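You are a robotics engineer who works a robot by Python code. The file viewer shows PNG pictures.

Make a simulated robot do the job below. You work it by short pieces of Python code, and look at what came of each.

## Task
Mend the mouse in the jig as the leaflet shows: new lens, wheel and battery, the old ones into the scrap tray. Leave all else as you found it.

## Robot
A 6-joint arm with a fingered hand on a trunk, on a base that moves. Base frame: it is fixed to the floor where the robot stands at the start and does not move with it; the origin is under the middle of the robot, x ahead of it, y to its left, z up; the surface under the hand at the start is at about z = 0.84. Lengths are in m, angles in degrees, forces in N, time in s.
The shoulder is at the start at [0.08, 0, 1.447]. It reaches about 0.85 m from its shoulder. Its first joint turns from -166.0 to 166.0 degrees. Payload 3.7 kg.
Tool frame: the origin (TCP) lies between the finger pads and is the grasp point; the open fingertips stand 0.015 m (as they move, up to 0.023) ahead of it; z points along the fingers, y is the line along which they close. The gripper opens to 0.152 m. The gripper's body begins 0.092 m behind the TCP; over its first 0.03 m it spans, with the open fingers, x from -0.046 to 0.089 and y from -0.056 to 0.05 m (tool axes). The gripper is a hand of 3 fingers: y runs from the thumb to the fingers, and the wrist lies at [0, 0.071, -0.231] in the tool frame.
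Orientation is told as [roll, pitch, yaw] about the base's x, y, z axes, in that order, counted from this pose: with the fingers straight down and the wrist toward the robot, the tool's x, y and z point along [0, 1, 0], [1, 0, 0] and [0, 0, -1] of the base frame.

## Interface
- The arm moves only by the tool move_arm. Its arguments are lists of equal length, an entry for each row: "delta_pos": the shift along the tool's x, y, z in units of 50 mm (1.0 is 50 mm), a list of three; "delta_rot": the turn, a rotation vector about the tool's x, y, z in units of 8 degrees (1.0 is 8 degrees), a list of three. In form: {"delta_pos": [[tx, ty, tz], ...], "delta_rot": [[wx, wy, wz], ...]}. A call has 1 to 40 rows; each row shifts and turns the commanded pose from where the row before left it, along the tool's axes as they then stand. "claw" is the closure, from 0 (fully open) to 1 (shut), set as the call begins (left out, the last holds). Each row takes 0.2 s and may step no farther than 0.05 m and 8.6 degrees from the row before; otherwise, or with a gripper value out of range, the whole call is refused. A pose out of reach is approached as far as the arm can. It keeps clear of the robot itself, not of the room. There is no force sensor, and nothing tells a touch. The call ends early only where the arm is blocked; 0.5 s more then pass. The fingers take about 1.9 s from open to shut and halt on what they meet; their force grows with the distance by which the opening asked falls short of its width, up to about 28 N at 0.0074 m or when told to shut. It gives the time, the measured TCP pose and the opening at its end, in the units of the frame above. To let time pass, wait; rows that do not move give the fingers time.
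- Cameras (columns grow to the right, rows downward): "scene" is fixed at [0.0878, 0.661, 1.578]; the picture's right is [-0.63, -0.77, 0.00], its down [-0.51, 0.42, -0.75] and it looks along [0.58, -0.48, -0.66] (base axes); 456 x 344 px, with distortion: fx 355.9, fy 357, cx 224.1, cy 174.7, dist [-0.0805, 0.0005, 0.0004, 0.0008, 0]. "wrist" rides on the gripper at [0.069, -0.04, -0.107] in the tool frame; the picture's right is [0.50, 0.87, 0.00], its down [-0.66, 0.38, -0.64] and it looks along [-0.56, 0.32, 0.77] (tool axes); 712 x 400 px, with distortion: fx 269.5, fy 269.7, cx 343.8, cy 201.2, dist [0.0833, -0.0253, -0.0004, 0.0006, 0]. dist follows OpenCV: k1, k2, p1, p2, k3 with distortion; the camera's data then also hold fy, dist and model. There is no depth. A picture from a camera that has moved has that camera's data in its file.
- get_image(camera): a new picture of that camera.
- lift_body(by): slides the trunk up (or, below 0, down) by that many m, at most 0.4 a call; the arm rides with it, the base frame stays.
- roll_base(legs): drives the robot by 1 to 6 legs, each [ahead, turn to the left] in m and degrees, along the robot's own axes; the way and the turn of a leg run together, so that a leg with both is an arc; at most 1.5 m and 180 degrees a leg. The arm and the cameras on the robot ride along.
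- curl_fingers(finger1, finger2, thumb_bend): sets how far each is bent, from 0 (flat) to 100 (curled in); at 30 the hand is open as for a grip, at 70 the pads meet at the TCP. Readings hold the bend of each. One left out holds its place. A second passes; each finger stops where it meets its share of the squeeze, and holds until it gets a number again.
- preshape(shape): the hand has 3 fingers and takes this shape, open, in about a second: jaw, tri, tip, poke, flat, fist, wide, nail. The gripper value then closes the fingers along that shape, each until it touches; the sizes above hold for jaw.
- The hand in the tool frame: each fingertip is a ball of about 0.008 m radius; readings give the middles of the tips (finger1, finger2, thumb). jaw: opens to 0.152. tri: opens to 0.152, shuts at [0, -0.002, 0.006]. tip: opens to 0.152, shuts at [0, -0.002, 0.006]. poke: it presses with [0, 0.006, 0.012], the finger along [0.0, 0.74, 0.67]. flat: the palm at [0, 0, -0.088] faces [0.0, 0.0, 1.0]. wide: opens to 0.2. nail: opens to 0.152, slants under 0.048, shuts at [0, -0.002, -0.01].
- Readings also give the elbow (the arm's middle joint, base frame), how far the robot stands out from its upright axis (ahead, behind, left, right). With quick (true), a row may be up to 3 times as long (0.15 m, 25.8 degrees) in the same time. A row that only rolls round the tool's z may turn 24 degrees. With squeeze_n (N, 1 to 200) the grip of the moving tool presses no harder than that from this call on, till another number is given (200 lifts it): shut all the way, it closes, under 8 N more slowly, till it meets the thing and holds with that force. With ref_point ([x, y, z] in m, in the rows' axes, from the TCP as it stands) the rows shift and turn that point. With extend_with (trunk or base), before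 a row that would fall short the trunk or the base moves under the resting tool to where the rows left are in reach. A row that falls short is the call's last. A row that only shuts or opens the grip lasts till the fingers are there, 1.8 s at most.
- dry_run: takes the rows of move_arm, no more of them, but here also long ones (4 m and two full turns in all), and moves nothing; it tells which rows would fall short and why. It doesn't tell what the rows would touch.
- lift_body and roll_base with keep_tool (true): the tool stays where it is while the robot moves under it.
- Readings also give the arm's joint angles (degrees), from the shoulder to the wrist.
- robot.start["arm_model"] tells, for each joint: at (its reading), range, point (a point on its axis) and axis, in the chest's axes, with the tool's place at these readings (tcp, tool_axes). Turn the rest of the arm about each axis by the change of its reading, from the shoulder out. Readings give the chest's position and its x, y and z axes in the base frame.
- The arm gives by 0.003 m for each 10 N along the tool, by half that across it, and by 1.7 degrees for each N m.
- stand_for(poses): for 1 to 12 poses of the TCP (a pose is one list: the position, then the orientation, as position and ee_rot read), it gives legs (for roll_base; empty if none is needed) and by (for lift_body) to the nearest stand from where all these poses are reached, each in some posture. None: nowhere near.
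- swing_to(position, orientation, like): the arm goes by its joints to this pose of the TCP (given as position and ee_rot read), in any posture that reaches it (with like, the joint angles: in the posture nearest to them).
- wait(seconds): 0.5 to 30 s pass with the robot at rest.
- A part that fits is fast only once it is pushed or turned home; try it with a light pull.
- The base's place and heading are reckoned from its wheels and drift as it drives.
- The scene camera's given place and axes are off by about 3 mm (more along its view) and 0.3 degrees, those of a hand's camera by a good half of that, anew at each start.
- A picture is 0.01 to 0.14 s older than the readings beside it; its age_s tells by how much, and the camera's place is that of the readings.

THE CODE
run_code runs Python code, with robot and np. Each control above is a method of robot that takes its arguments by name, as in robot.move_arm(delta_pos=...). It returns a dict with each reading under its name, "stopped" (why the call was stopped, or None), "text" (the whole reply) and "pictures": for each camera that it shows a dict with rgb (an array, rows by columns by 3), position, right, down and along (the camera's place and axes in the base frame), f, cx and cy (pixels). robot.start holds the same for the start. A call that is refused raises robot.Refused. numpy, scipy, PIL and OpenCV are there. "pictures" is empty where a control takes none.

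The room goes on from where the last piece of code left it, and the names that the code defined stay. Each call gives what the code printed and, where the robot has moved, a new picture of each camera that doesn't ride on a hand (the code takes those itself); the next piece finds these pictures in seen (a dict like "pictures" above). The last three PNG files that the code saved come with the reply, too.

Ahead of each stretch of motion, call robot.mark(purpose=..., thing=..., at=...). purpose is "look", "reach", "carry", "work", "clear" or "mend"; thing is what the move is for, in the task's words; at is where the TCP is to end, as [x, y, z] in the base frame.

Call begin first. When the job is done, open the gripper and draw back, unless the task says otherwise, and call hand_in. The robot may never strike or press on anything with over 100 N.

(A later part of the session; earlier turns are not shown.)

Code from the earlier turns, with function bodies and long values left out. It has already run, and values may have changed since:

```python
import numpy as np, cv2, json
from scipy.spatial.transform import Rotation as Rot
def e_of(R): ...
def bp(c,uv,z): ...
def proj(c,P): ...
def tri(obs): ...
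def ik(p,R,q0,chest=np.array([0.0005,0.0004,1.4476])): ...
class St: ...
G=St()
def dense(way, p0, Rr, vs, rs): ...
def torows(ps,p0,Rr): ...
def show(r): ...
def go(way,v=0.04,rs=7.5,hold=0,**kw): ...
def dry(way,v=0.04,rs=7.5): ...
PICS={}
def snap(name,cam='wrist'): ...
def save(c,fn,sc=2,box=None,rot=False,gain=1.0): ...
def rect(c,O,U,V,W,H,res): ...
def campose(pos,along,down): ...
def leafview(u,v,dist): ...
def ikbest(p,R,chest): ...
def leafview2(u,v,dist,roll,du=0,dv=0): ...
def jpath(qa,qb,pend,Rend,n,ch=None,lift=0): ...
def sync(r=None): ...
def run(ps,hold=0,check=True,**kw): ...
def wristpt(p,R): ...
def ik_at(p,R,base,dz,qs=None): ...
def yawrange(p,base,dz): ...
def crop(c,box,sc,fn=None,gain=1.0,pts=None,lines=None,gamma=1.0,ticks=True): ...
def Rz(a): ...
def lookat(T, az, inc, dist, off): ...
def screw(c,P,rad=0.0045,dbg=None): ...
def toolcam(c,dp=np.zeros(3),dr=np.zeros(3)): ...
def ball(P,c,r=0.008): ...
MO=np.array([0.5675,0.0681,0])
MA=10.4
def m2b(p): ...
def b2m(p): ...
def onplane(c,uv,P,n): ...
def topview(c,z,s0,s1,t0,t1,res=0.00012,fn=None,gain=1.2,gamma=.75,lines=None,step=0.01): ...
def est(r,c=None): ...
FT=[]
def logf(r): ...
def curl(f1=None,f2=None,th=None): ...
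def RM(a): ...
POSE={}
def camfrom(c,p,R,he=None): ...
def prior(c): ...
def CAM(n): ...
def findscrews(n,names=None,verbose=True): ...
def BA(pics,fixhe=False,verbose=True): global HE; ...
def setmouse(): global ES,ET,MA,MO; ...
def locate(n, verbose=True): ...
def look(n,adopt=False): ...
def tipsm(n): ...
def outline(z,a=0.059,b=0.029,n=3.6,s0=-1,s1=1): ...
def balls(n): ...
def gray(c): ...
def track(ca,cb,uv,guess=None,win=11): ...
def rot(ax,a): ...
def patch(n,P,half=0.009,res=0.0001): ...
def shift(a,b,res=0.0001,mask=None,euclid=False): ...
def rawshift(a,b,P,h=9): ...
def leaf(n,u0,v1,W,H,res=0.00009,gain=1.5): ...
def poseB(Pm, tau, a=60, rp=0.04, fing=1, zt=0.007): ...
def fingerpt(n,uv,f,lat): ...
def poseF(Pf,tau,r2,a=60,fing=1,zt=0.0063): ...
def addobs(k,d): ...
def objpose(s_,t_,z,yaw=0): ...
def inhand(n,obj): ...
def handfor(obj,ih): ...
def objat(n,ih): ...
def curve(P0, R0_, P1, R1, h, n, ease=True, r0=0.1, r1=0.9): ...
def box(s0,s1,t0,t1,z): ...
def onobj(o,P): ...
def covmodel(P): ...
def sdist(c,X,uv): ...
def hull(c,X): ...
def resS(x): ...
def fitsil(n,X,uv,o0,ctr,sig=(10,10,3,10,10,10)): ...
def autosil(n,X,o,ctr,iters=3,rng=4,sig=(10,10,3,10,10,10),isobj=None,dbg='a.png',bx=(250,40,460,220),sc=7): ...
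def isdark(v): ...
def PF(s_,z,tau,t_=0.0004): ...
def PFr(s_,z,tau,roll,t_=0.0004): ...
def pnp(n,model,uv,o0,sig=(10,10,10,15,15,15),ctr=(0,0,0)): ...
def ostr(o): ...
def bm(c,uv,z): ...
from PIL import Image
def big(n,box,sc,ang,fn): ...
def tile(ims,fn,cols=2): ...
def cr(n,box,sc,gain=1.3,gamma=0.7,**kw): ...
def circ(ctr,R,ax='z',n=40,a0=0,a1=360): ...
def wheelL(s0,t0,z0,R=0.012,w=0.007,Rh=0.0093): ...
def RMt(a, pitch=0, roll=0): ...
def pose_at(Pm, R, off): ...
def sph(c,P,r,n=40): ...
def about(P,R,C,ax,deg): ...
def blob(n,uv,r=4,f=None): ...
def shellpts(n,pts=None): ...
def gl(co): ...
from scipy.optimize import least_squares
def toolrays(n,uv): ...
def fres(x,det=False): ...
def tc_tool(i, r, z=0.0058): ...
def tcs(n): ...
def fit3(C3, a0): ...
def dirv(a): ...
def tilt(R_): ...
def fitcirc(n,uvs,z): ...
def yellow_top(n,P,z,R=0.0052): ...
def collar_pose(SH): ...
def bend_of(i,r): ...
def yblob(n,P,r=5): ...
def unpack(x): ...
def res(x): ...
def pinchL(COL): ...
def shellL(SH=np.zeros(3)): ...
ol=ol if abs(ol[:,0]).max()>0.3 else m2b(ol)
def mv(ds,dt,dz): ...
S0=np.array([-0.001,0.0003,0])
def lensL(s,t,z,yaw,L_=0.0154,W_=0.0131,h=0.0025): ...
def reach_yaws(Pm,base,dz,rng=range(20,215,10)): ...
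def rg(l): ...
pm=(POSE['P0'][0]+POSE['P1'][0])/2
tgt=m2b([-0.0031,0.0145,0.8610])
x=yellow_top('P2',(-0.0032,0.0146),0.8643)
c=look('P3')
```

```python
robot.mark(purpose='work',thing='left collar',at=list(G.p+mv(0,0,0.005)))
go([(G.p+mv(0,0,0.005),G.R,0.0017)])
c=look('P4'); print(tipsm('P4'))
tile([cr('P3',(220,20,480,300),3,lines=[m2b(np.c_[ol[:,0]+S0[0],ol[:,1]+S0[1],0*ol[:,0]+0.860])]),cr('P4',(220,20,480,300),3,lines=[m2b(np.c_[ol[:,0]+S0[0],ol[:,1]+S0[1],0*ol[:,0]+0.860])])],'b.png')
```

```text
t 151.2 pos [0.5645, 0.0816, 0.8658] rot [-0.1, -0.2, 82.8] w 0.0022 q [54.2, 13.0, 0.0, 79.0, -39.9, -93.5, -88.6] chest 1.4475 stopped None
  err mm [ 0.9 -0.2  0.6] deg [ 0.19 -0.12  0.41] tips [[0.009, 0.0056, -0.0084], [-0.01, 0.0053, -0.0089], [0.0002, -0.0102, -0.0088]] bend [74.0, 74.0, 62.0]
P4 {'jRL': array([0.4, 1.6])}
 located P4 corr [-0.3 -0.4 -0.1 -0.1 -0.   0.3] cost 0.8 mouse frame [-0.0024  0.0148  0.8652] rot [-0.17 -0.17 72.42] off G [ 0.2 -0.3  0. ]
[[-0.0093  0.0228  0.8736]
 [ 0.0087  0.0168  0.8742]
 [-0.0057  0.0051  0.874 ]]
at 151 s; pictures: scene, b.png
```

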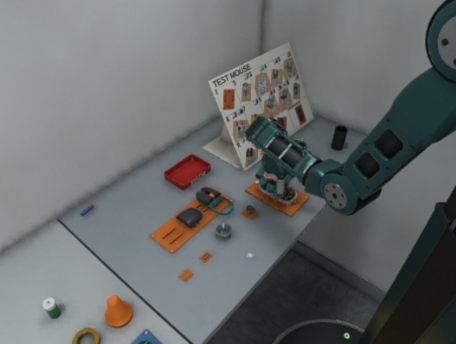

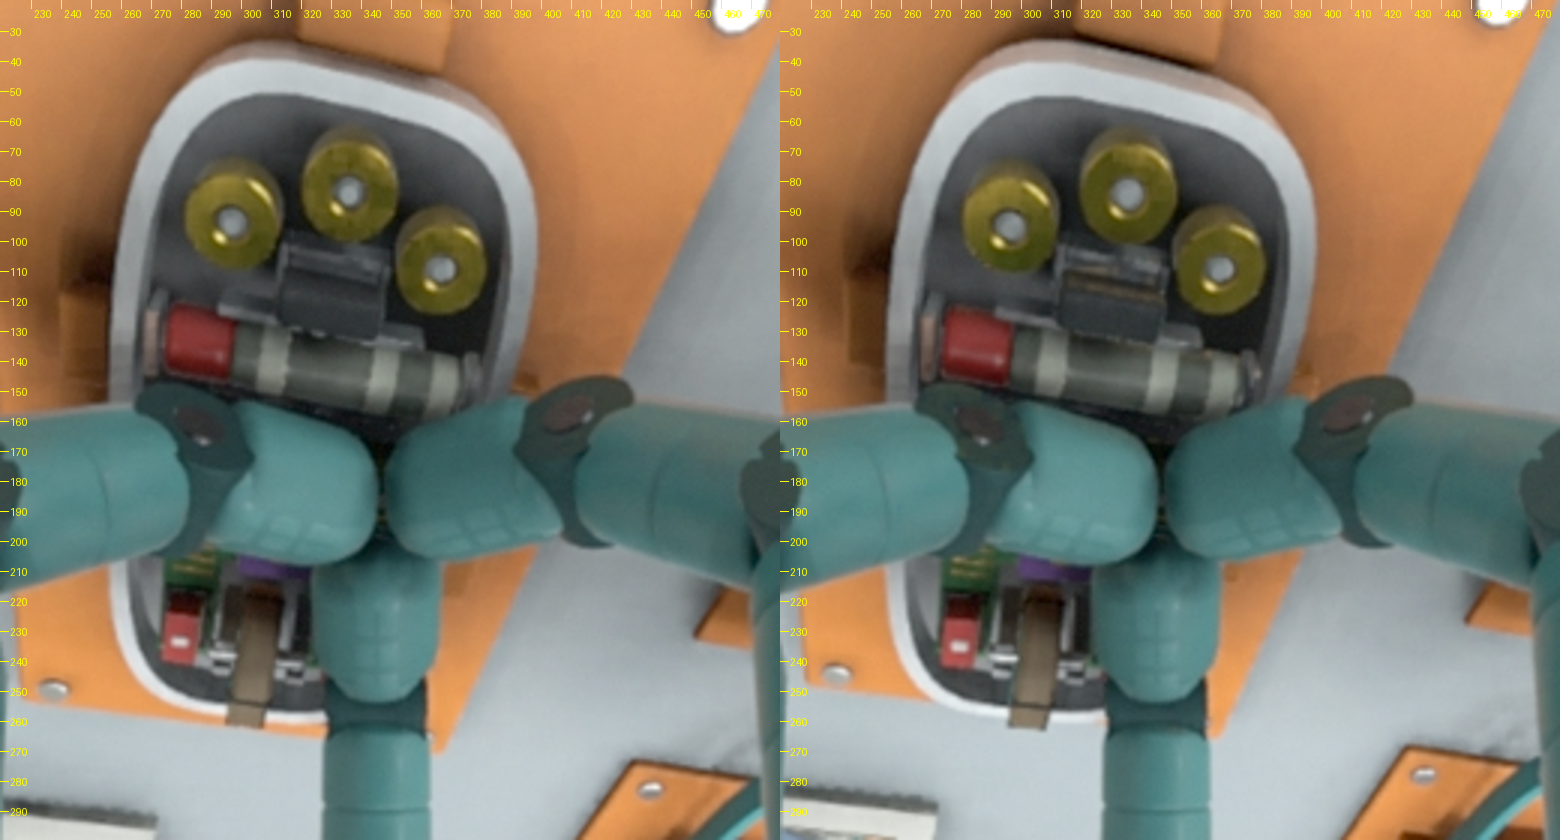

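```python
for i in range(0,len(FT),3):
    print(i//3,FT[i][0],[(f[1],round(f[2]*1e3,1),round(f[3]*1e3,1)) for f in FT[i:i+3]])
for n in PICS:
    if n[0] in 'HIJKNP' and 'tips' in PICS[n]:
        t=PICS[n]['tips']; print(n,[(round(np.hypot(*x[:2])*1e3,1),round(x[2]*1e3,1)) for x in t], b2m(POSE[n][0]).round(4) if n in POSE else '', (e_of(POSE[n][1])-[0,0,MA]).round(1) if n in POSE else '')
```

```text
oat64(16.2), 6.0)]
H0 [(np.float64(61.5), np.float64(6.5)), (np.float64(61.0), np.float64(6.1)), (np.float64(61.3), np.float64(6.4))] [ 0.0292 -0.0007  0.9055] [ 0.1 -0.2 90. ]
H1 [(np.float64(25.0), np.float64(5.0)), (np.float64(25.4), np.float64(5.6)), (np.float64(28.0), np.float64(4.7))] [ 0.0383 -0.01    0.8893] [ 2.9 -0.1 90. ]
H2 [(np.float64(28.3), np.float64(5.2)), (np.float64(28.1), np.float64(5.5)), (np.float64(27.4), np.float64(5.8))] [ 0.0372 -0.0096  0.8771] [ 2.9 -0.2 90. ]
H3 [(np.float64(26.5), np.float64(5.8)), (np.float64(20.6), np.float64(7.0)), (np.float64(27.4), np.float64(5.8))] [ 0.0393 -0.0089  0.8777] [ 3.   0.1 90.1]
H4 [(np.float64(24.9), np.float64(7.3)), (np.float64(21.7), np.float64(10.0)), (np.float64(27.4), np.float64(5.8))] [ 0.0384 -0.0094  0.8789] [ 3.1  0.2 90. ]
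H5 [(np.float64(23.6), np.float64(8.4)), (np.float64(20.7), np.float64(9.2)), (np.float64(27.4), np.float64(5.8))] [ 0.0392 -0.0095  0.8803] [ 5.9 -0.1 90. ]
H6 [(np.float64(21.6), np.float64(9.6)), (np.float64(20.8), np.float64(8.8)), (np.float64(29.0), np.float64(5.8))] [ 0.0387 -0.0098  0.885 ] [ 6.1 -0.1 90.1]
H7 [(np.float64(21.6), np.float64(9.6)), (np.float64(20.8), np.float64(8.8)), (np.float64(29.0), np.float64(5.8))] [ 0.0389 -0.0098  0.8851] [ 6.2 -0.1 90.1]
H8 [(np.float64(30.1), np.float64(8.8)), (np.float64(28.0), np.float64(7.8)), (np.float64(29.0), np.float64(5.8))] [ 0.0388 -0.0098  0.885 ] [ 6.2 -0.1 90.1]
H9 [(np.float64(28.3), np.float64(7.4)), (np.float64(28.1), np.float64(5.4)), (np.float64(29.0), np.float64(5.8))] [ 0.0375 -0.0117  0.8777] [ 4.7  0.  90. ]
I0 [(np.float64(22.1), np.float64(10.4)), (np.float64(16.1), np.float64(8.3)), (np.float64(29.0), np.float64(5.8))] [ 0.0381 -0.011   0.8816] [ 4.8  0.1 90.1]
I1 [(np.float64(22.9), np.float64(11.1)), (np.float64(15.7), np.float64(7.9)), (np.float64(29.0), np.float64(5.8))] [ 0.0382 -0.0111  0.8846] [ 4.7 -0.1 90.1]
I2 [(np.float64(23.4), np.float64(11.2)), (np.float64(14.6), np.float64(6.7)), (np.float64(29.0), np.float64(5.8))] [ 0.0375 -0.0121  0.8902] [ 4.8  0.1 90.1]
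I3 [(np.float64(22.1), np.float64(10.7)), (np.float64(15.4), np.float64(6.0)), (np.float64(29.0), np.float64(5.8))] [ 0.0402 -0.0092  0.884 ] [ 4.9 -0.1 95. ]
I4 [(np.float64(20.0), np.float64(10.1)), (np.float64(15.3), np.float64(6.6)), (np.float64(29.0), np.float64(5.8))] [ 0.04   -0.0095  0.889 ] [ 4.6 -0.1 95.1]
I5 [(np.float64(32.0), np.float64(7.5)), (np.float64(32.3), np.float64(5.7)), (np.float64(29.0), np.float64(5.8))] [ 0.0398 -0.0102  0.8879] [ 4.7 -0.  95. ]
J0 [(np.float64(80.5), np.float64(7.3)), (np.float64(83.3), np.float64(6.9)), (np.float64(82.8), np.float64(6.4))] [ 0.0399 -0.0098  0.8878] [ 4.6 -0.  95.1]
J1 [(np.float64(26.3), np.float64(-9.7)), (np.float64(28.4), np.float64(-10.4)), (np.float64(32.1), np.float64(-7.6))] [ 0.0377 -0.0053  0.8882] [ 0.1  0.1 90. ]
K0 [(np.float64(20.2), np.float64(-7.3)), (np.float64(18.1), np.float64(-6.7)), (np.float64(15.9), np.float64(-1.8))] [-0.001   0.0086  0.8896] [  6.3  10.4 100.9]
K1 [(np.float64(12.7), np.float64(-4.3)), (np.float64(11.7), np.float64(-3.2)), (np.float64(6.5), np.float64(-3.1))] [-0.001   0.0085  0.8896] [  6.3  10.4 100.9]
K2 [(np.float64(82.1), np.float64(6.3)), (np.float64(82.1), np.float64(6.9)), (np.float64(79.0), np.float64(8.1))] [-0.001   0.0087  0.8895] [  6.3  10.4 101. ]
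K3 [(np.float64(19.5), np.float64(6.0)), (np.float64(19.5), np.float64(5.7)), (np.float64(21.1), np.float64(5.8))] [0.0008 0.008  0.8851] [  6.6   9.9 101. ]
K4 [(np.float64(17.0), np.float64(6.8)), (np.float64(18.5), np.float64(6.8)), (np.float64(15.2), np.float64(6.4))] [-0.0002  0.0087  0.8779] [  6.3  10.5 100.9]
K5 [(np.float64(12.4), np.float64(6.3)), (np.float64(11.6), np.float64(5.1)), (np.float64(16.3), np.float64(6.0))] [0.0001 0.0091 0.8749] [  6.5  10.3 100.9]
K6 [(np.float64(11.9), np.float64(6.9)), (np.float64(12.8), np.float64(6.0)), (np.float64(17.0), np.float64(4.7))] [0.0004 0.0079 0.8772] [  6.4  -0.2 100.7]
K7 [(np.float64(12.0), np.float64(4.9)), (np.float64(12.4), np.float64(6.7)), (np.float64(15.4), np.float64(7.1))] [0.0008 0.0074 0.8765] [  6.3  10.9 103.8]
K8 [(np.float64(10.1), np.float64(8.0)), (np.float64(9.3), np.float64(6.8)), (np.float64(15.4), np.float64(6.0))] [-0.      0.0092  0.8756] [  6.4  10.4 103.8]
K9 [(np.float64(12.3), np.float64(8.0)), (np.float64(3.4), np.float64(4.2)), (np.float64(13.8), np.float64(7.6))] [0.0011 0.0068 0.8798] [  6.6  -4.2 103.8]
K10 [(np.float64(14.8), np.float64(8.1)), (np.float64(15.9), np.float64(6.8)), (np.float64(11.8), np.float64(8.6))] [0.0013 0.0057 0.8803] [  6.6  -4.  103.8]
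K11 [(np.float64(17.4), np.float64(6.3)), (np.float64(17.3), np.float64(6.3)), (np.float64(16.2), np.float64(6.0))] [-0.0016  0.0092  0.8748] [  4.8  13.8 102.8]
K12 [(np.float64(14.1), np.float64(5.3)), (np.float64(18.2), np.float64(5.0)), (np.float64(16.2), np.float64(6.0))] [-0.0016  0.0092  0.8747] [  4.8  13.8 102.8]
K13 [(np.float64(14.9), np.float64(5.7)), (np.float64(13.6), np.float64(5.8)), (np.float64(16.2), np.float64(6.0))] [-0.0024  0.0089  0.8822] [  4.8  13.9 102.7]
K14 [(np.float64(13.3), np.float64(5.7)), (np.float64(11.2), np.float64(6.5)), (np.float64(16.2), np.float64(6.0))] [-0.0019  0.0089  0.8823] [  4.8  13.9 102.7]
K15 [(np.float64(11.7), np.float64(7.1)), (np.float64(13.5), np.float64(6.9)), (np.float64(16.2), np.float64(6.0))] [-0.002   0.0088  0.8747] [  4.8  14.1 102.8]
K16 [(np.float64(14.7), np.float64(7.1)), (np.float64(13.5), np.float64(6.9)), (np.float64(16.2), np.float64(6.0))] [-0.002   0.0088  0.8817] [  4.9  13.8 102.8]
Ks [(np.float64(14.7), np.float64(7.1)), (np.float64(13.5), np.float64(6.9)), (np.float64(16.2), np.float64(6.0))]  
K17 [(np.float64(12.4), np.float64(6.1)), (np.float64(11.4), np.float64(5.8)), (np.float64(16.2), np.float64(6.0))] [-0.0569  0.0799  0.863 ] [  4.9  13.9 102.7]
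N0 [(np.float64(83.9), np.float64(6.2)), (np.float64(83.3), np.float64(5.7)), (np.float64(84.7), np.float64(6.7))] [-0.0639  0.3077  0.8771] [ -0.3   0.2 125.1]
N1 [(np.float64(24.2), np.float64(-10.4)), (np.float64(23.8), np.float64(-9.9)), (np.float64(28.4), np.float64(-9.6))] [-0.0747  0.2306  0.8629] [  0.1  -0.3 117.8]
N2 [(np.float64(25.2), np.float64(-9.6)), (np.float64(23.8), np.float64(-9.9)), (np.float64(24.9), np.float64(-10.0))] [-0.0754  0.2291  0.8414] [  0.1   0.1 119.2]
N3 [(np.float64(25.2), np.float64(-9.6)), (np.float64(23.8), np.float64(-9.9)), (np.float64(24.9), np.float64(-10.0))] [-0.075   0.2297  0.84  ] [  0.1   0.2 119.2]
N4 [(np.float64(13.7), np.float64(-8.4)), (np.float64(13.9), np.float64(-9.2)), (np.float64(17.2), np.float64(-9.4))] [-0.0749  0.2297  0.84  ] [  0.1   0.2 119.2]
N5 [(np.float64(13.7), np.float64(-8.4)), (np.float64(13.9), np.float64(-9.2)), (np.float64(17.2), np.float64(-9.4))] [-0.0751  0.2293  0.853 ] [  0.1   0.2 119.2]
N6 [(np.float64(13.7), np.float64(-8.4)), (np.float64(13.9), np.float64(-9.2)), (np.float64(17.2), np.float64(-9.4))] [-0.0751  0.2295  0.8404] [  0.1   0.1 119.2]
N7 [(np.float64(23.0), np.float64(-10.1)), (np.float64(23.4), np.float64(-8.6)), (np.float64(22.8), np.float64(-9.9))] [-0.0751  0.2295  0.8405] [  0.1   0.1 119.2]
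P0 [(np.float64(23.3), np.float64(-9.4)), (np.float64(23.4), np.float64(-8.6)), (np.float64(22.8), np.float64(-9.9))] [-0.004   0.0139  0.8737] [ 0.1  0.2 71.8]
P1 [(np.float64(23.3), np.float64(-9.4)), (np.float64(23.4), np.float64(-8.6)), (np.float64(22.8), np.float64(-9.9))] [-0.0041  0.0136  0.874 ] [ 0.1  0.2 71.7]
P2 [(np.float64(16.9), np.float64(-9.6)), (np.float64(16.2), np.float64(-9.3)), (np.float64(17.0), np.float64(-10.4))] [-0.0032  0.0137  0.8616] [-0.1 -0.2 72.4]
P3 [(np.float64(10.6), np.float64(-8.4)), (np.float64(11.3), np.float64(-8.9)), (np.float64(10.2), np.float64(-8.8))] [-0.0024  0.0141  0.8612] [-0.2 -0.2 72.5]
P4 [(np.float64(10.6), np.float64(-8.4)), (np.float64(11.3), np.float64(-8.9)), (np.float64(10.2), np.float64(-8.8))] [-0.0024  0.0148  0.8652] [-0.2 -0.2 72.4]
at 151 s; pictures: none, as the robot has not moved
```

```python
for i in range(0,len(FT),3):
    print(i//3,FT[i][0],' | '.join('%.0f r%.1f z%.1f'%(f[1],f[2]*1e3,f[3]*1e3) for f in FT[i:i+3]))
for n in ['L1','L2','L3']: print(n,PICS[n]['rgb'].shape)
tile([PICS[n]['rgb'] for n in ['L1','L2','L3']],'b.png',2)
```

```text
0 jaw 38 r69.7 z6.8 | 38 r69.7 z6.9 | 37 r70.8 z6.1
1 fingers 55 r36.9 z6.6 | 55 r36.5 z6.8 | 39 r72.9 z5.7
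2 fingers 62 r25.0 z5.6 | 62 r23.4 z5.5 | 39 r72.9 z5.7
3 fingers 66 r14.3 z8.3 | 64 r18.4 z8.7 | 45 r58.1 z6.4
4 fingers 66 r14.3 z8.3 | 64 r18.4 z8.7 | 45 r59.1 z5.0
5 fingers 67 r14.5 z6.1 | 65 r17.5 z8.0 | 45 r58.6 z5.4
6 fingers 63 r23.1 z4.7 | 60 r26.5 z6.8 | 43 r64.2 z6.0
7 fingers 67 r15.1 z7.1 | 66 r17.2 z5.5 | 45 r60.0 z6.3
8 fingers 67 r14.0 z6.5 | 64 r19.9 z6.5 | 44 r59.1 z6.8
9 fingers 63 r21.4 z6.2 | 61 r24.0 z6.2 | 42 r64.1 z7.6
10 fingers 65 r16.2 z8.6 | 62 r21.9 z8.1 | 45 r55.4 z5.4
11 fingers 65 r16.2 z8.6 | 62 r22.1 z9.9 | 45 r54.5 z6.0
12 fingers 67 r14.0 z8.1 | 63 r18.2 z8.5 | 46 r55.9 z7.0
13 fingers 66 r14.0 z8.1 | 63 r20.0 z9.0 | 45 r54.8 z5.0
14 fingers 58 r31.0 z7.3 | 57 r32.9 z6.3 | 41 r68.2 z5.5
15 fingers 48 r49.9 z6.4 | 61 r25.3 z6.3 | 48 r49.8 z5.3
16 fingers 54 r37.9 z7.3 | 61 r25.3 z6.3 | 56 r35.3 z6.6
17 fingers 55 r36.6 z5.6 | 61 r23.7 z5.9 | 57 r32.0 z5.9
18 fingers 48 r49.7 z5.9 | 62 r24.9 z5.2 | 50 r48.1 z7.6
19 fingers 52 r41.7 z8.5 | 61 r24.9 z5.0 | 55 r36.1 z5.7
20 fingers 51 r43.2 z8.8 | 62 r24.6 z5.6 | 55 r33.7 z5.4
21 fingers 53 r40.4 z7.0 | 62 r24.0 z6.6 | 54 r36.9 z5.3
22 fingers 49 r47.2 z8.9 | 62 r24.0 z6.6 | 58 r29.1 z5.2
23 fingers 49 r47.2 z8.9 | 62 r24.0 z6.6 | 58 r29.1 z5.2
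24 fingers 49 r48.1 z8.9 | 62 r24.0 z6.6 | 58 r29.1 z5.2
25 fingers 43 r58.1 z8.5 | 62 r24.0 z6.6 | 53 r43.1 z7.0
26 jaw 47 r52.8 z5.7 | 47 r52.8 z5.7 | 46 r53.1 z6.6
27 fingers 60 r25.3 z9.2 | 48 r51.0 z6.6 | 47 r51.7 z5.8
28 fingers 69 r8.5 z6.6 | 54 r39.1 z8.0 | 52 r42.6 z5.8
29 fingers 69 r8.5 z6.6 | 50 r45.5 z7.4 | 48 r49.2 z5.5
30 fingers 69 r8.5 z6.6 | 54 r39.1 z6.1 | 54 r39.9 z6.9
31 fingers 69 r8.5 z6.6 | 54 r39.4 z6.3 | 53 r41.2 z6.7
32 fingers 69 r8.6 z6.7 | 53 r39.7 z5.8 | 55 r39.8 z7.5
33 fingers 69 r8.6 z6.7 | 52 r41.7 z5.4 | 56 r37.8 z7.6
34 fingers 69 r8.6 z6.7 | 50 r46.2 z6.4 | 50 r45.9 z5.9
35 fingers 60 r26.5 z5.8 | 63 r20.6 z7.0 | 59 r27.4 z5.8
36 fingers 58 r30.1 z8.8 | 59 r28.0 z7.8 | 60 r29.0 z5.8
37 fingers 61 r22.1 z10.4 | 65 r16.1 z8.3 | 59 r29.0 z5.8
38 fingers 57 r32.0 z7.5 | 57 r32.3 z5.7 | 59 r29.0 z5.8
39 fingers 69 r20.2 z-7.3 | 70 r18.1 z-6.7 | 63 r15.9 z-1.8
40 fingers 65 r17.0 z6.8 | 65 r18.5 z6.8 | 66 r16.4 z6.0
41 fingers 68 r12.4 z6.3 | 69 r11.6 z5.1 | 65 r16.3 z6.0
42 fingers 69 r10.1 z8.0 | 69 r9.3 z6.8 | 66 r15.4 z6.0
43 fingers 65 r14.8 z8.1 | 65 r15.9 z6.8 | 70 r11.8 z8.6
44 fingers 67 r14.1 z5.3 | 65 r18.2 z5.0 | 66 r16.2 z6.0
45 fingers 68 r13.3 z5.7 | 68 r11.2 z6.5 | 66 r16.2 z6.0
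L1 (400, 712, 3)
L2 (400, 712, 3)
L3 (400, 712, 3)
at 151 s; pictures: b.png
```

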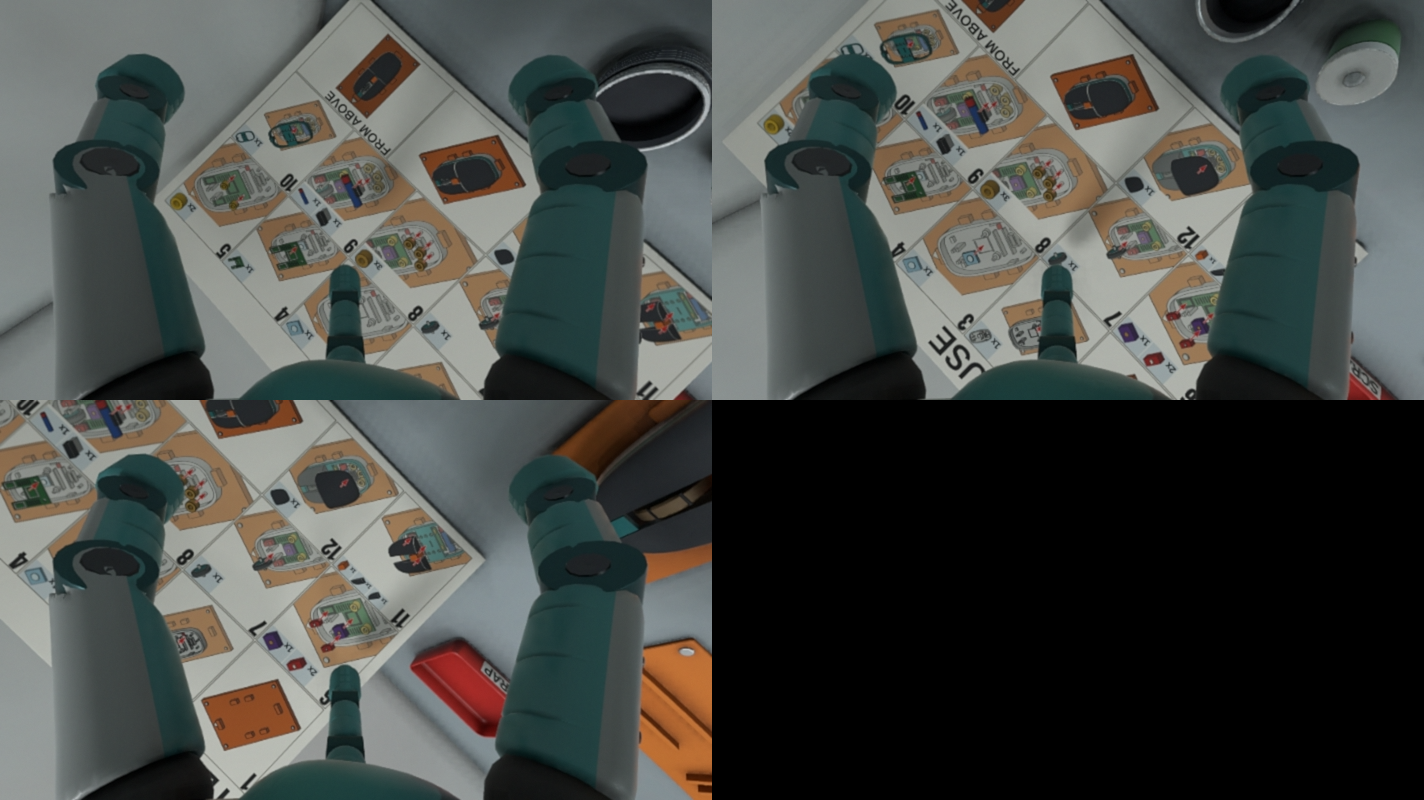

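```python
im=PICS['L1']['rgb']
a=Image.fromarray(im[130:260,160:300]).resize((1120,1040),Image.LANCZOS).rotate(135,resample=Image.BICUBIC)
a=np.clip(np.array(a).astype(float)*1.4,0,255).astype('uint8'); Image.fromarray(a).save('b.png')
a=Image.fromarray(PICS['L2']['rgb'][130:260,250:400]).resize((1200,1040),Image.LANCZOS).rotate(135,resample=Image.BICUBIC)
a=np.clip(np.array(a).astype(float)*1.4,0,255).astype('uint8'); Image.fromarray(a).save('a.png')
```

```text
at 151 s; pictures: b.png, a.png
```

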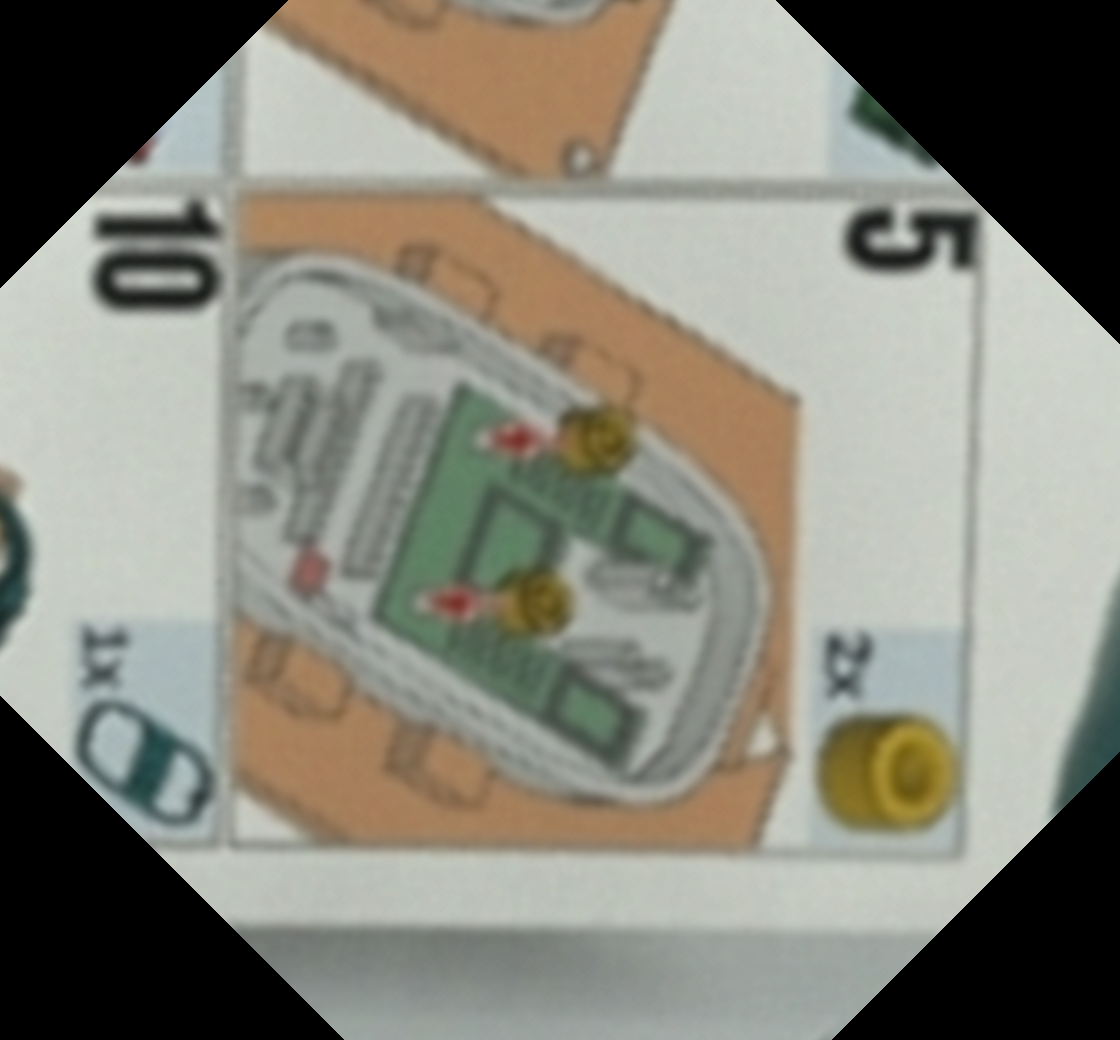

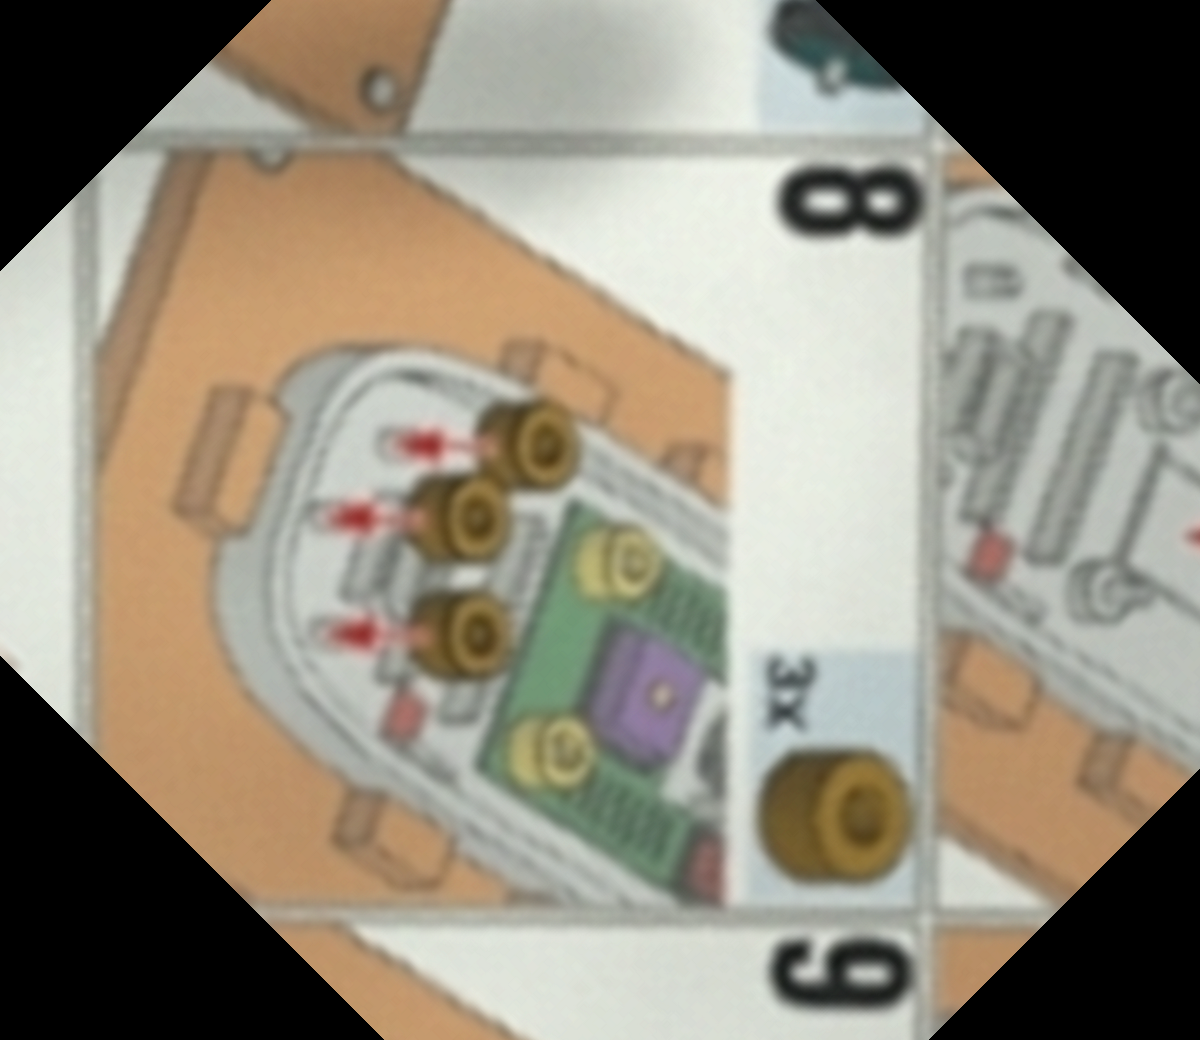

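```python
robot.mark(purpose='work',thing='left collar',at=list(G.p+mv(0,0,-0.0045)))
go([(G.p+mv(0,0,-0.0045),G.R,0.0016)])
c=look('P5')
run([(G.p,G.R),(G.p,RM(76)),(G.p,RM(80)),(G.p,RM(84))],claw=1.0,squeeze_n=20)
c=look('P6')
def shl(S=None,z=0.860):
    S=S0 if S is None else S
    return m2b(np.c_[ol[:,0]+S[0],ol[:,1]+S[1],0*ol[:,0]+z])
print(ol[:3],S0)
tile([cr('P5',(220,20,480,300),3),cr('P6',(220,20,480,300),3)],'b.png')
```

```text
t 152.1 pos [0.5635, 0.0822, 0.8616] rot [-0.1, -0.2, 82.8] w 0.0024 q [54.3, 13.1, 0.0, 77.8, -39.9, -92.8, -88.0] chest 1.4475 stopped None
  err mm [-0.1  0.4  0.9] deg [ 0.19 -0.12  0.41] tips [[0.009, 0.0056, -0.0084], [-0.01, 0.0053, -0.0089], [0.0002, -0.0102, -0.0088]] bend [74.0, 74.0, 62.0]
P5 {'jRL': array([2.9, 0.4])}
 located P5 corr [ 0.3 -0.8 -0.2 -0.1 -0.2  0.4] cost 2.4 mouse frame [-0.0024  0.0146  0.8609] rot [-0.18 -0.18 72.41] off G [ 0.2 -0.4  0.2]
t 153.2 pos [0.5636, 0.0817, 0.8619] rot [-0.2, 0.1, 94.6] w 0.0016 q [54.4, 10.4, 0.0, 81.6, -39.7, -85.8, -97.7] chest 1.4475 stopped None
  err mm [-0.  -0.1  1.2] deg [-0.08 -0.21  0.21] tips [[0.009, 0.0056, -0.0084], [-0.01, 0.0053, -0.0089], [0.0002, -0.0102, -0.0088]] bend [74.0, 74.0, 62.0]
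P6 {'jRL': array([1.3, 0.5])}
 located P6 corr [ 0.1 -0.4 -0.2 -0.1 -0.2  0.3] cost 0.7 mouse frame [-0.0023  0.0142  0.8611] rot [-0.28  0.09 84.22] off G [ 0.3 -0.8  0.4]
[[0.6273 0.0781 0.86  ]
 [0.6263 0.0837 0.86  ]
 [0.6256 0.0863 0.86  ]] [-0.001   0.0003  0.    ]
at 153 s; pictures: scene, b.png
```

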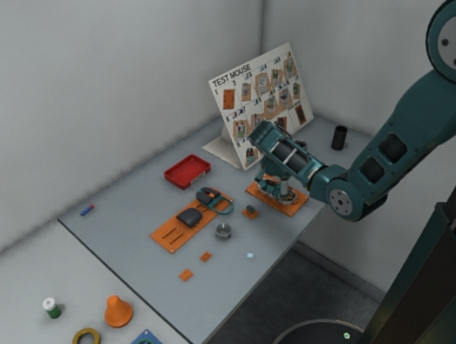

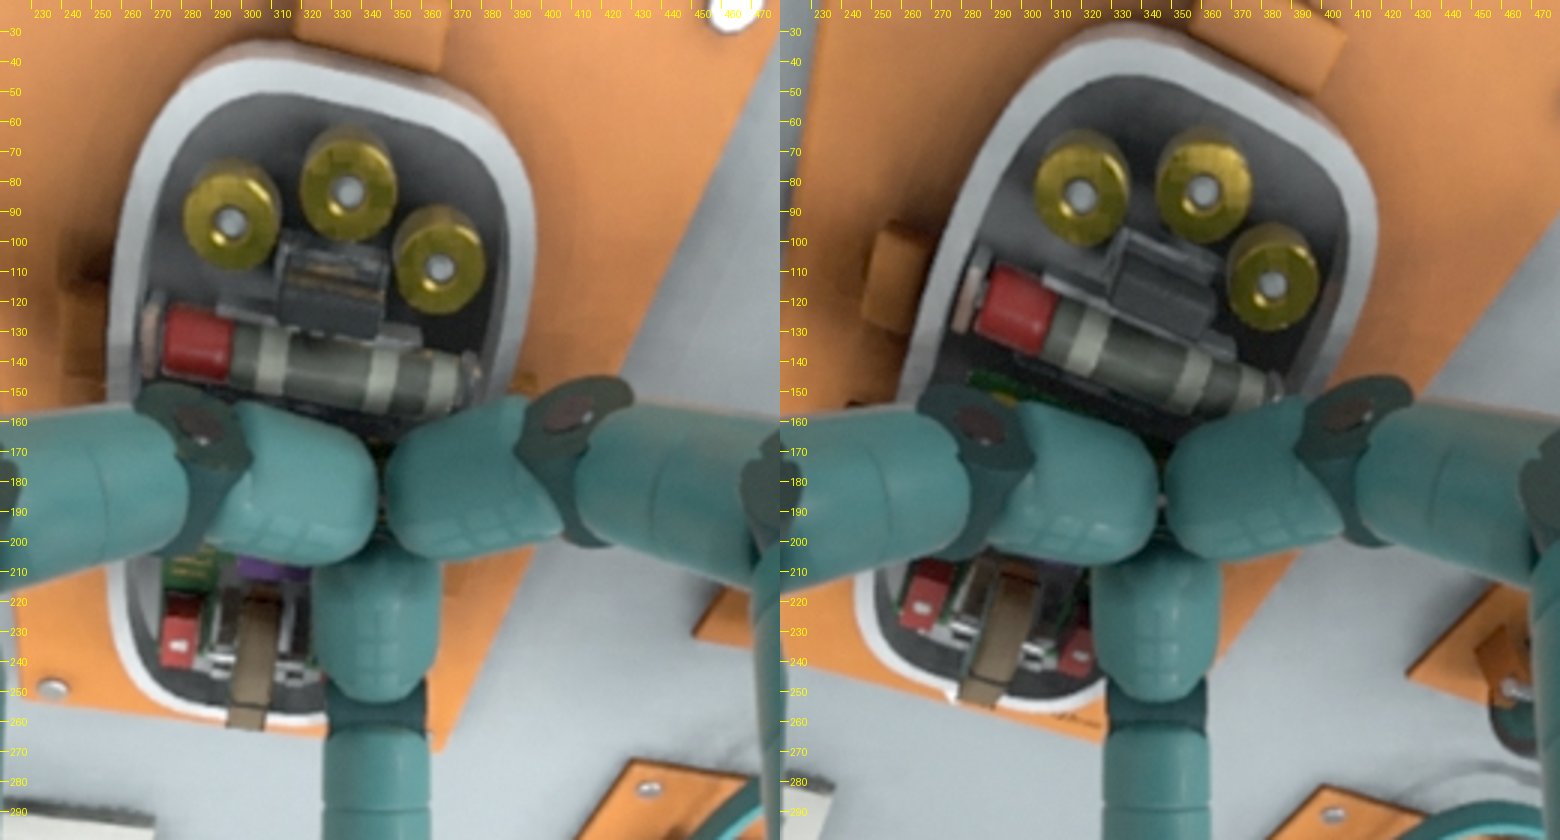

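```python
robot.mark(purpose='work',thing='left collar',at=list(G.p+mv(0,0,0.0035)))
p=G.p.copy()
run([(p+mv(0,0,0.0035*k/4),RM(84+1.5*k)) for k in range(1,5)])
c=look('P7')
L=[m2b(b2m(ol)+S0)]
tile([cr('P6',(220,20,480,300),3,lines=L),cr('P7',(220,20,480,300),3,lines=L)],'b.png')
```

```text
t 154.5 pos [0.5643, 0.0817, 0.8666] rot [-0.2, 0.0, 100.5] w 0.0016 q [54.5, 9.1, 0.0, 84.2, -38.9, -83.0, -103.3] chest 1.4475 stopped None
  err mm [ 0.7 -0.1  2.4] deg [ 0.04 -0.2   0.11] tips [[0.009, 0.0056, -0.0084], [-0.01, 0.0053, -0.0089], [0.0002, -0.0102, -0.0088]] bend [74.0, 74.0, 62.0]
P7 {'jRL': array([0.5, 2.2])}
 located P7 corr [-0.3 -0.7 -0.3 -0.1 -0.2  0.5] cost 2.0 mouse frame [-0.0022  0.0142  0.8656] rot [-0.26  0.05 90.16] off G [ 0.5 -0.8  1.4]
at 154 s; pictures: scene, b.png
```

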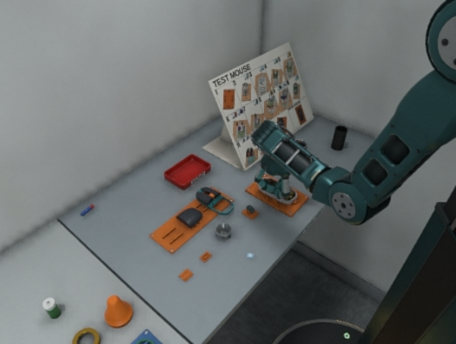

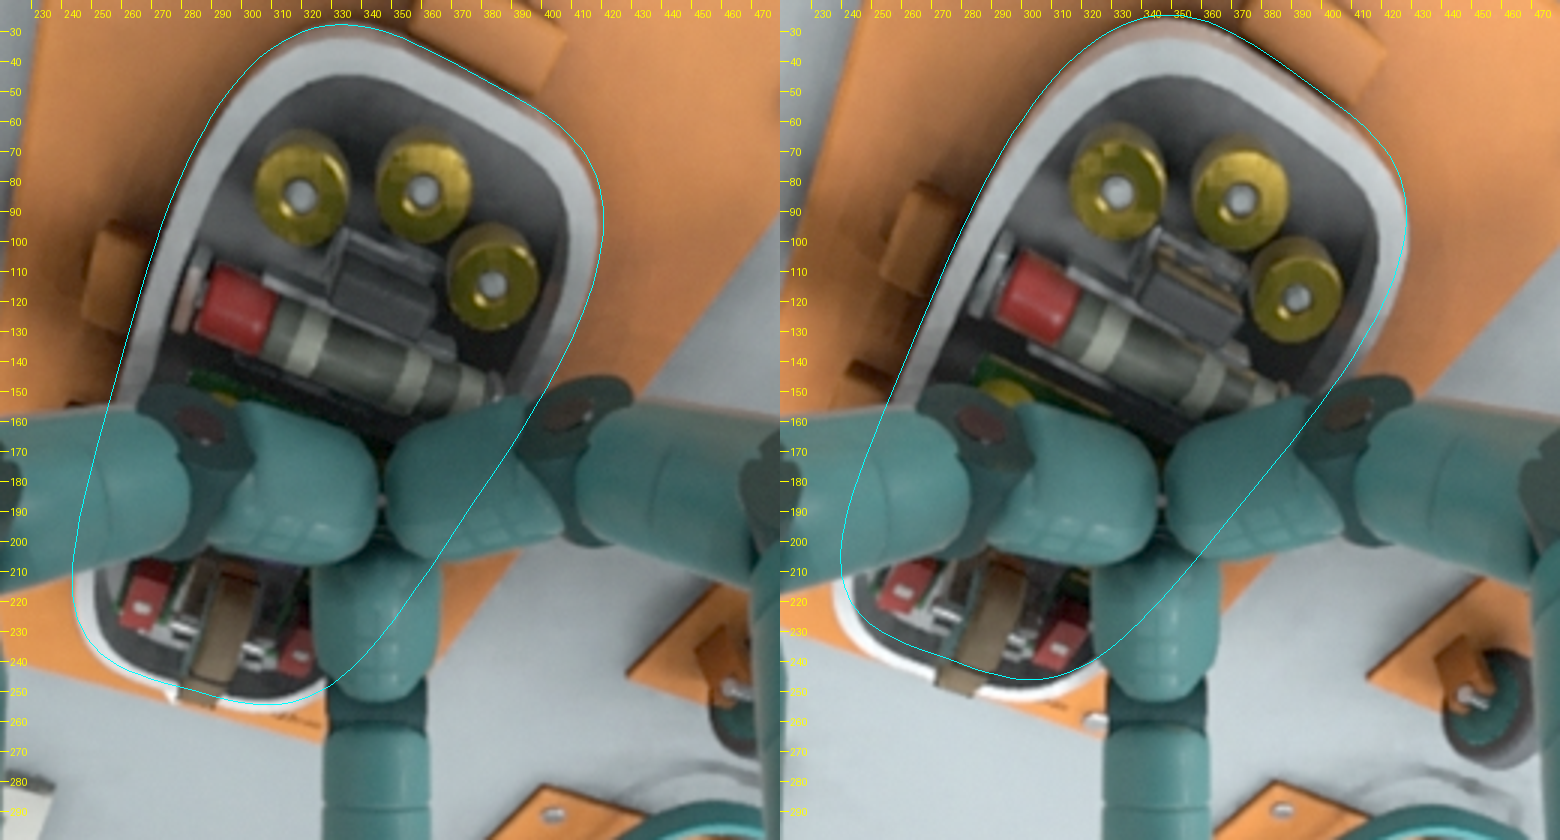

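```python
def spot(n,uv,r=3.5,dark=False):
    im=PICS[n]['rgb'].astype(float)[...,2]
    u=np.array(uv,float)
    for it in range(4):
        x0,y0=int(round(u[0])),int(round(u[1])); R=int(np.ceil(r))+1
        yy,xx=np.mgrid[y0-R:y0+R+1,x0-R:x0+R+1]; v=im[yy,xx]; m=np.hypot(xx-u[0],yy-u[1])<=r+0.5
        w=np.clip(v-(v[m].min()+v[m].max())/2,0,None)*m; u=np.array([(w*xx).sum(),(w*yy).sum()])/w.sum()
    return u
T=lambda x,y,ox=0:( (x-ox)/3+220-0.5,y/3+20-0.5)
feat={'P3':[T(232,224),T(349,192),T(441,269),T(180,641)],
'P4':[T(1010,226,780),T(1128,194,780),T(1220,269,780),T(959,646,780)],
'P5':[T(231,222),T(349,192),T(440,268),T(179,644)],
'P6':[T(300,196),T(423,191),T(492,286),T(142,607),T(300,656)],
'P7':[T(1117,191,780),T(1240,201,780),T(1296,298,780),T(902,592,780),T(1059,649,780)]}
zz=[0.859,0.859,0.859,0.8634,0.8634]
for n,f in feat.items():
    uv=[spot(n,u,5 if i<3 else 2.5) for i,u in enumerate(f)]; feat[n]=uv
    print(n,[ (bm(CAM(n),u,z)[:2]*1e3).round(1).tolist() for u,z in zip(uv,zz)])
ref=np.array([bm(CAM('P6'),u,z) for u,z in zip(feat['P6'],zz)])
for n in feat:
    k=len(feat[n])
    def res(x): return (proj(CAM(n),m2b((ref[:k]-[-0.003,0.014,0.86])@Rot.from_rotvec(np.radians(x[3:])).as_matrix().T+[-0.003,0.014,0.86]+x[:3]*1e-3))-np.array(feat[n])).ravel()
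    s_=least_squares(res,np.zeros(6)); print(n,s_.x.round(2),np.abs(s_.fun).max().round(2))
```

```text
P3 [[-39.6, -13.4], [-46.5, 0.7], [-39.8, 14.9], [36.6, -14.5]]
P4 [[-37.8, -13.2], [-45.2, 1.4], [-38.3, 16.0], [42.6, -14.4]]
P5 [[-39.8, -12.9], [-46.7, 1.2], [-39.8, 15.0], [37.3, -14.2]]
P6 [[-40.0, -13.3], [-46.8, 0.6], [-40.1, 14.5], [36.0, -14.5], [36.3, 16.0]]
P7 [[-38.2, -12.7], [-45.4, 1.7], [-38.6, 16.4], [41.5, -13.9], [40.9, 17.3]]
P3 [-0.27  0.01  0.87 -1.    0.93 -0.09] 0.05
P4 [-0.06  0.61  4.86 -2.32  0.21 -0.13] 0.16
P5 [ 0.03  0.43  0.69 -0.3  -0.48 -0.14] 0.3
P6 [0. 0. 0. 0. 0. 0.] 0.0
P7 [ 0.09 -0.18  4.75 -1.61  0.6  -0.11] 0.32
at 154 s; pictures: none, as the robot has not moved
```

```python
p0=m2b([-0.0028,0.0150,0.8602])
print(b2m(G.p))
Cf=m2b([0.0030,0.0050,0.8650]); axr=m2b(dirv(33))-MO if False else mv(np.cos(np.radians(33)),np.sin(np.radians(33)),0)
rows=[(G.p+(p0-G.p)*k/3,RM(90+7*k/3)) for k in range(1,4)]
rows+=[about(p0,RM(97),Cf,axr,d) for d in (2.5,5,7.5,10)]
robot.mark(purpose='work',thing='left collar',at=list(rows[-1][0]))
run(rows,hold=1)
c=look('P8'); print(tipsm('P8'))
L=[m2b(b2m(ol)+S0)]
tile([cr('P7',(220,20,480,300),3,lines=L),cr('P8',(220,20,480,300),3,lines=L)],'b.png')
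```

```text
[-0.0025  0.0151  0.8642]
t 156.3 pos [0.5645, 0.0805, 0.8646] rot [4.0, -8.8, 107.3] w 0.0012 q [59.3, 12.9, 0.0, 80.4, -29.5, -82.4, -116.8] chest 1.4475 stopped None
  err mm [ 1.6 -1.6  2.3] deg [-0.05 -0.45  0.19] tips [[0.009, 0.0056, -0.0084], [-0.01, 0.0053, -0.0089], [0.0002, -0.0102, -0.0088]] bend [74.0, 74.0, 90.0]
P8 {'jFL': array([-0.5, -0.2]), 'jRL': array([-1.1, -0.1])}
 located P8 corr [-0.3  0.2  0.2  0.1  0.1 -0. ] cost 0.6 mouse frame [-0.0026  0.0136  0.8642] rot [ 3.93 -8.89 96.86] off G [ 0.9 -1.8  1.9]
[[-0.0114  0.0167  0.874 ]
 [ 0.0075  0.0188  0.8731]
 [-0.0008  0.0023  0.8713]]
at 156 s; pictures: scene, b.png
```

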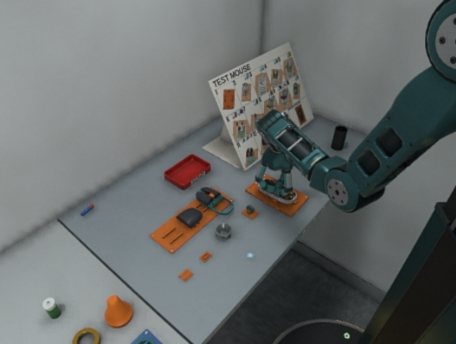

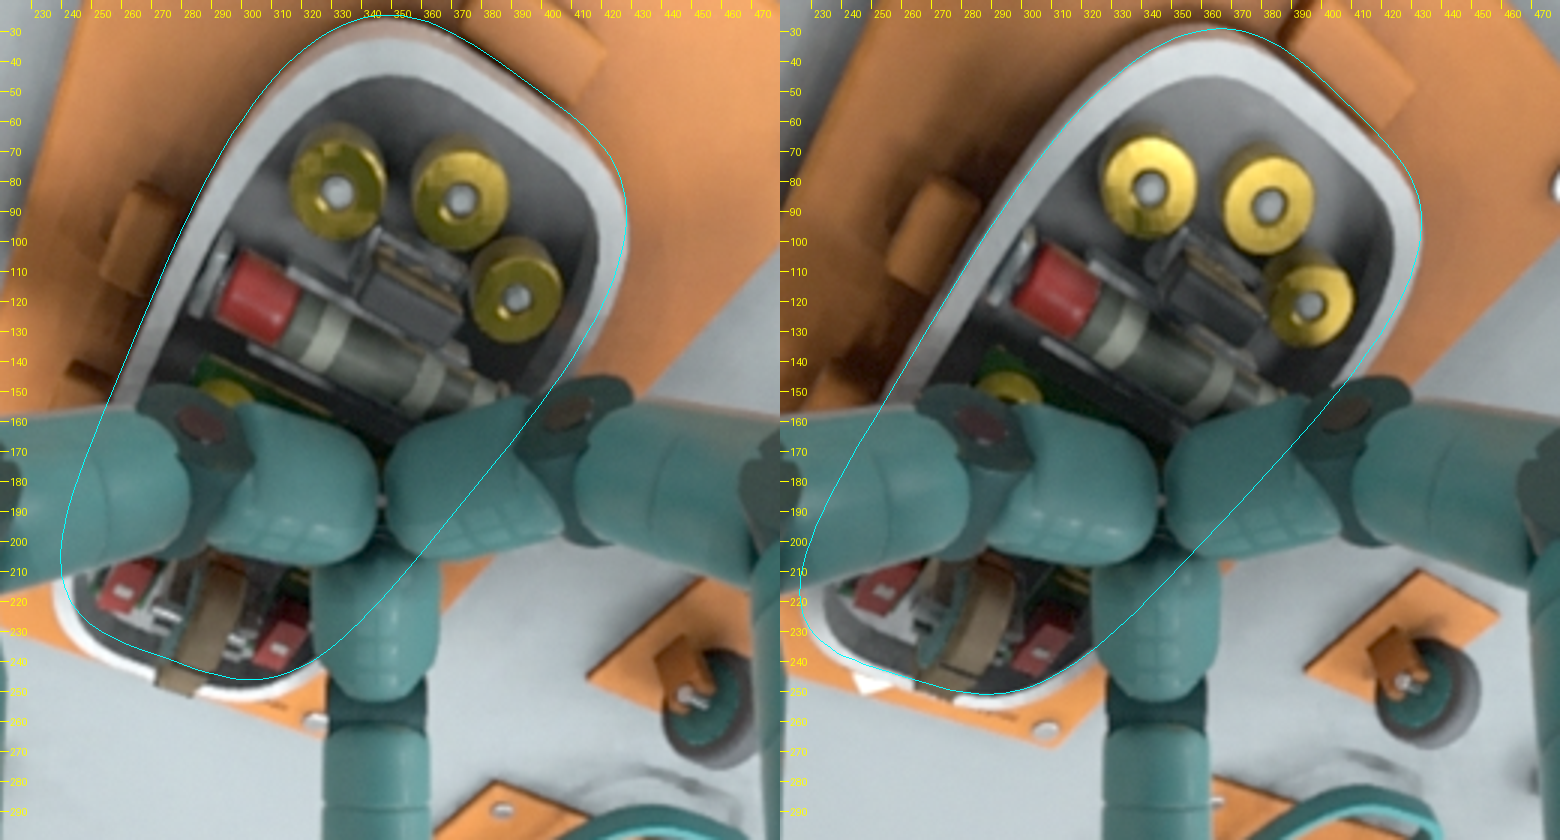

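```python
def shellfit(n,f,ids=None,verbose=True):
    ids=list(range(len(f))) if ids is None else ids
    uv=[spot(n,u,5 if i<3 else 2.5) for i,u in zip(ids,f)]
    def res(x): return (proj(CAM(n),m2b((ref[ids]-[-0.003,0.014,0.86])@Rot.from_rotvec(np.radians(x[3:])).as_matrix().T+[-0.003,0.014,0.86]+x[:3]*1e-3))-np.array(uv)).ravel()
    s_=least_squares(res,np.zeros(6)); print(n,s_.x.round(2),np.abs(s_.fun).max().round(2)); return s_.x
shellfit('P8',[T(1151,188,780),T(1269,204,780),T(1309,304,780),T(884,591,780),T(1041,656,780)])
tile([cr('P7',(310,150,390,230),9),cr('P8',(310,150,390,230),9)],'b.png')
d=np.abs(PICS['P8']['rgb'].astype(int)-PICS['P7']['rgb'].astype(int)).max(2); Image.fromarray(np.clip(d*5,0,255).astype('uint8')).resize((1424,800)).save('a.png')
print(G.last['text'])
```

```text
P8 [ 0.04 -0.7   2.94  3.31  1.29  1.28] 0.38
clock: 156.3
position: [0.5645, 0.0805, 0.8646]
ee_rot: [4.0, -8.8, 107.3]
grip_width: 0.0012
shape: nail
bend: [74.0, 74.0, 90.0]
fingertips: [[0.009, 0.0056, -0.0084], [-0.01, 0.0053, -0.0089], [0.0002, -0.0102, -0.0088]]
joint angles: [59.3, 12.9, 0.0, 80.4, -29.5, -82.4, -116.8]
elbow: [0.3116, 0.1576, 1.1223]
joints allow a turn about the tool's z of: [80.0, -50.0]
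trunk travel left (down, up): [-0.808, 0.032]
robot x, y, heading: [0.1471, 0.1151, 50.4]
stands out: [0.329, 0.268, 0.304, 0.412]
chest position: [0.1485, 0.1145, 1.4475]
chest axes: [[0.6377, 0.7703, 0.0006], [-0.7703, 0.6377, 0.0006], [0.0, -0.0008, 1.0]]
at 156 s; pictures: b.png, a.png
```

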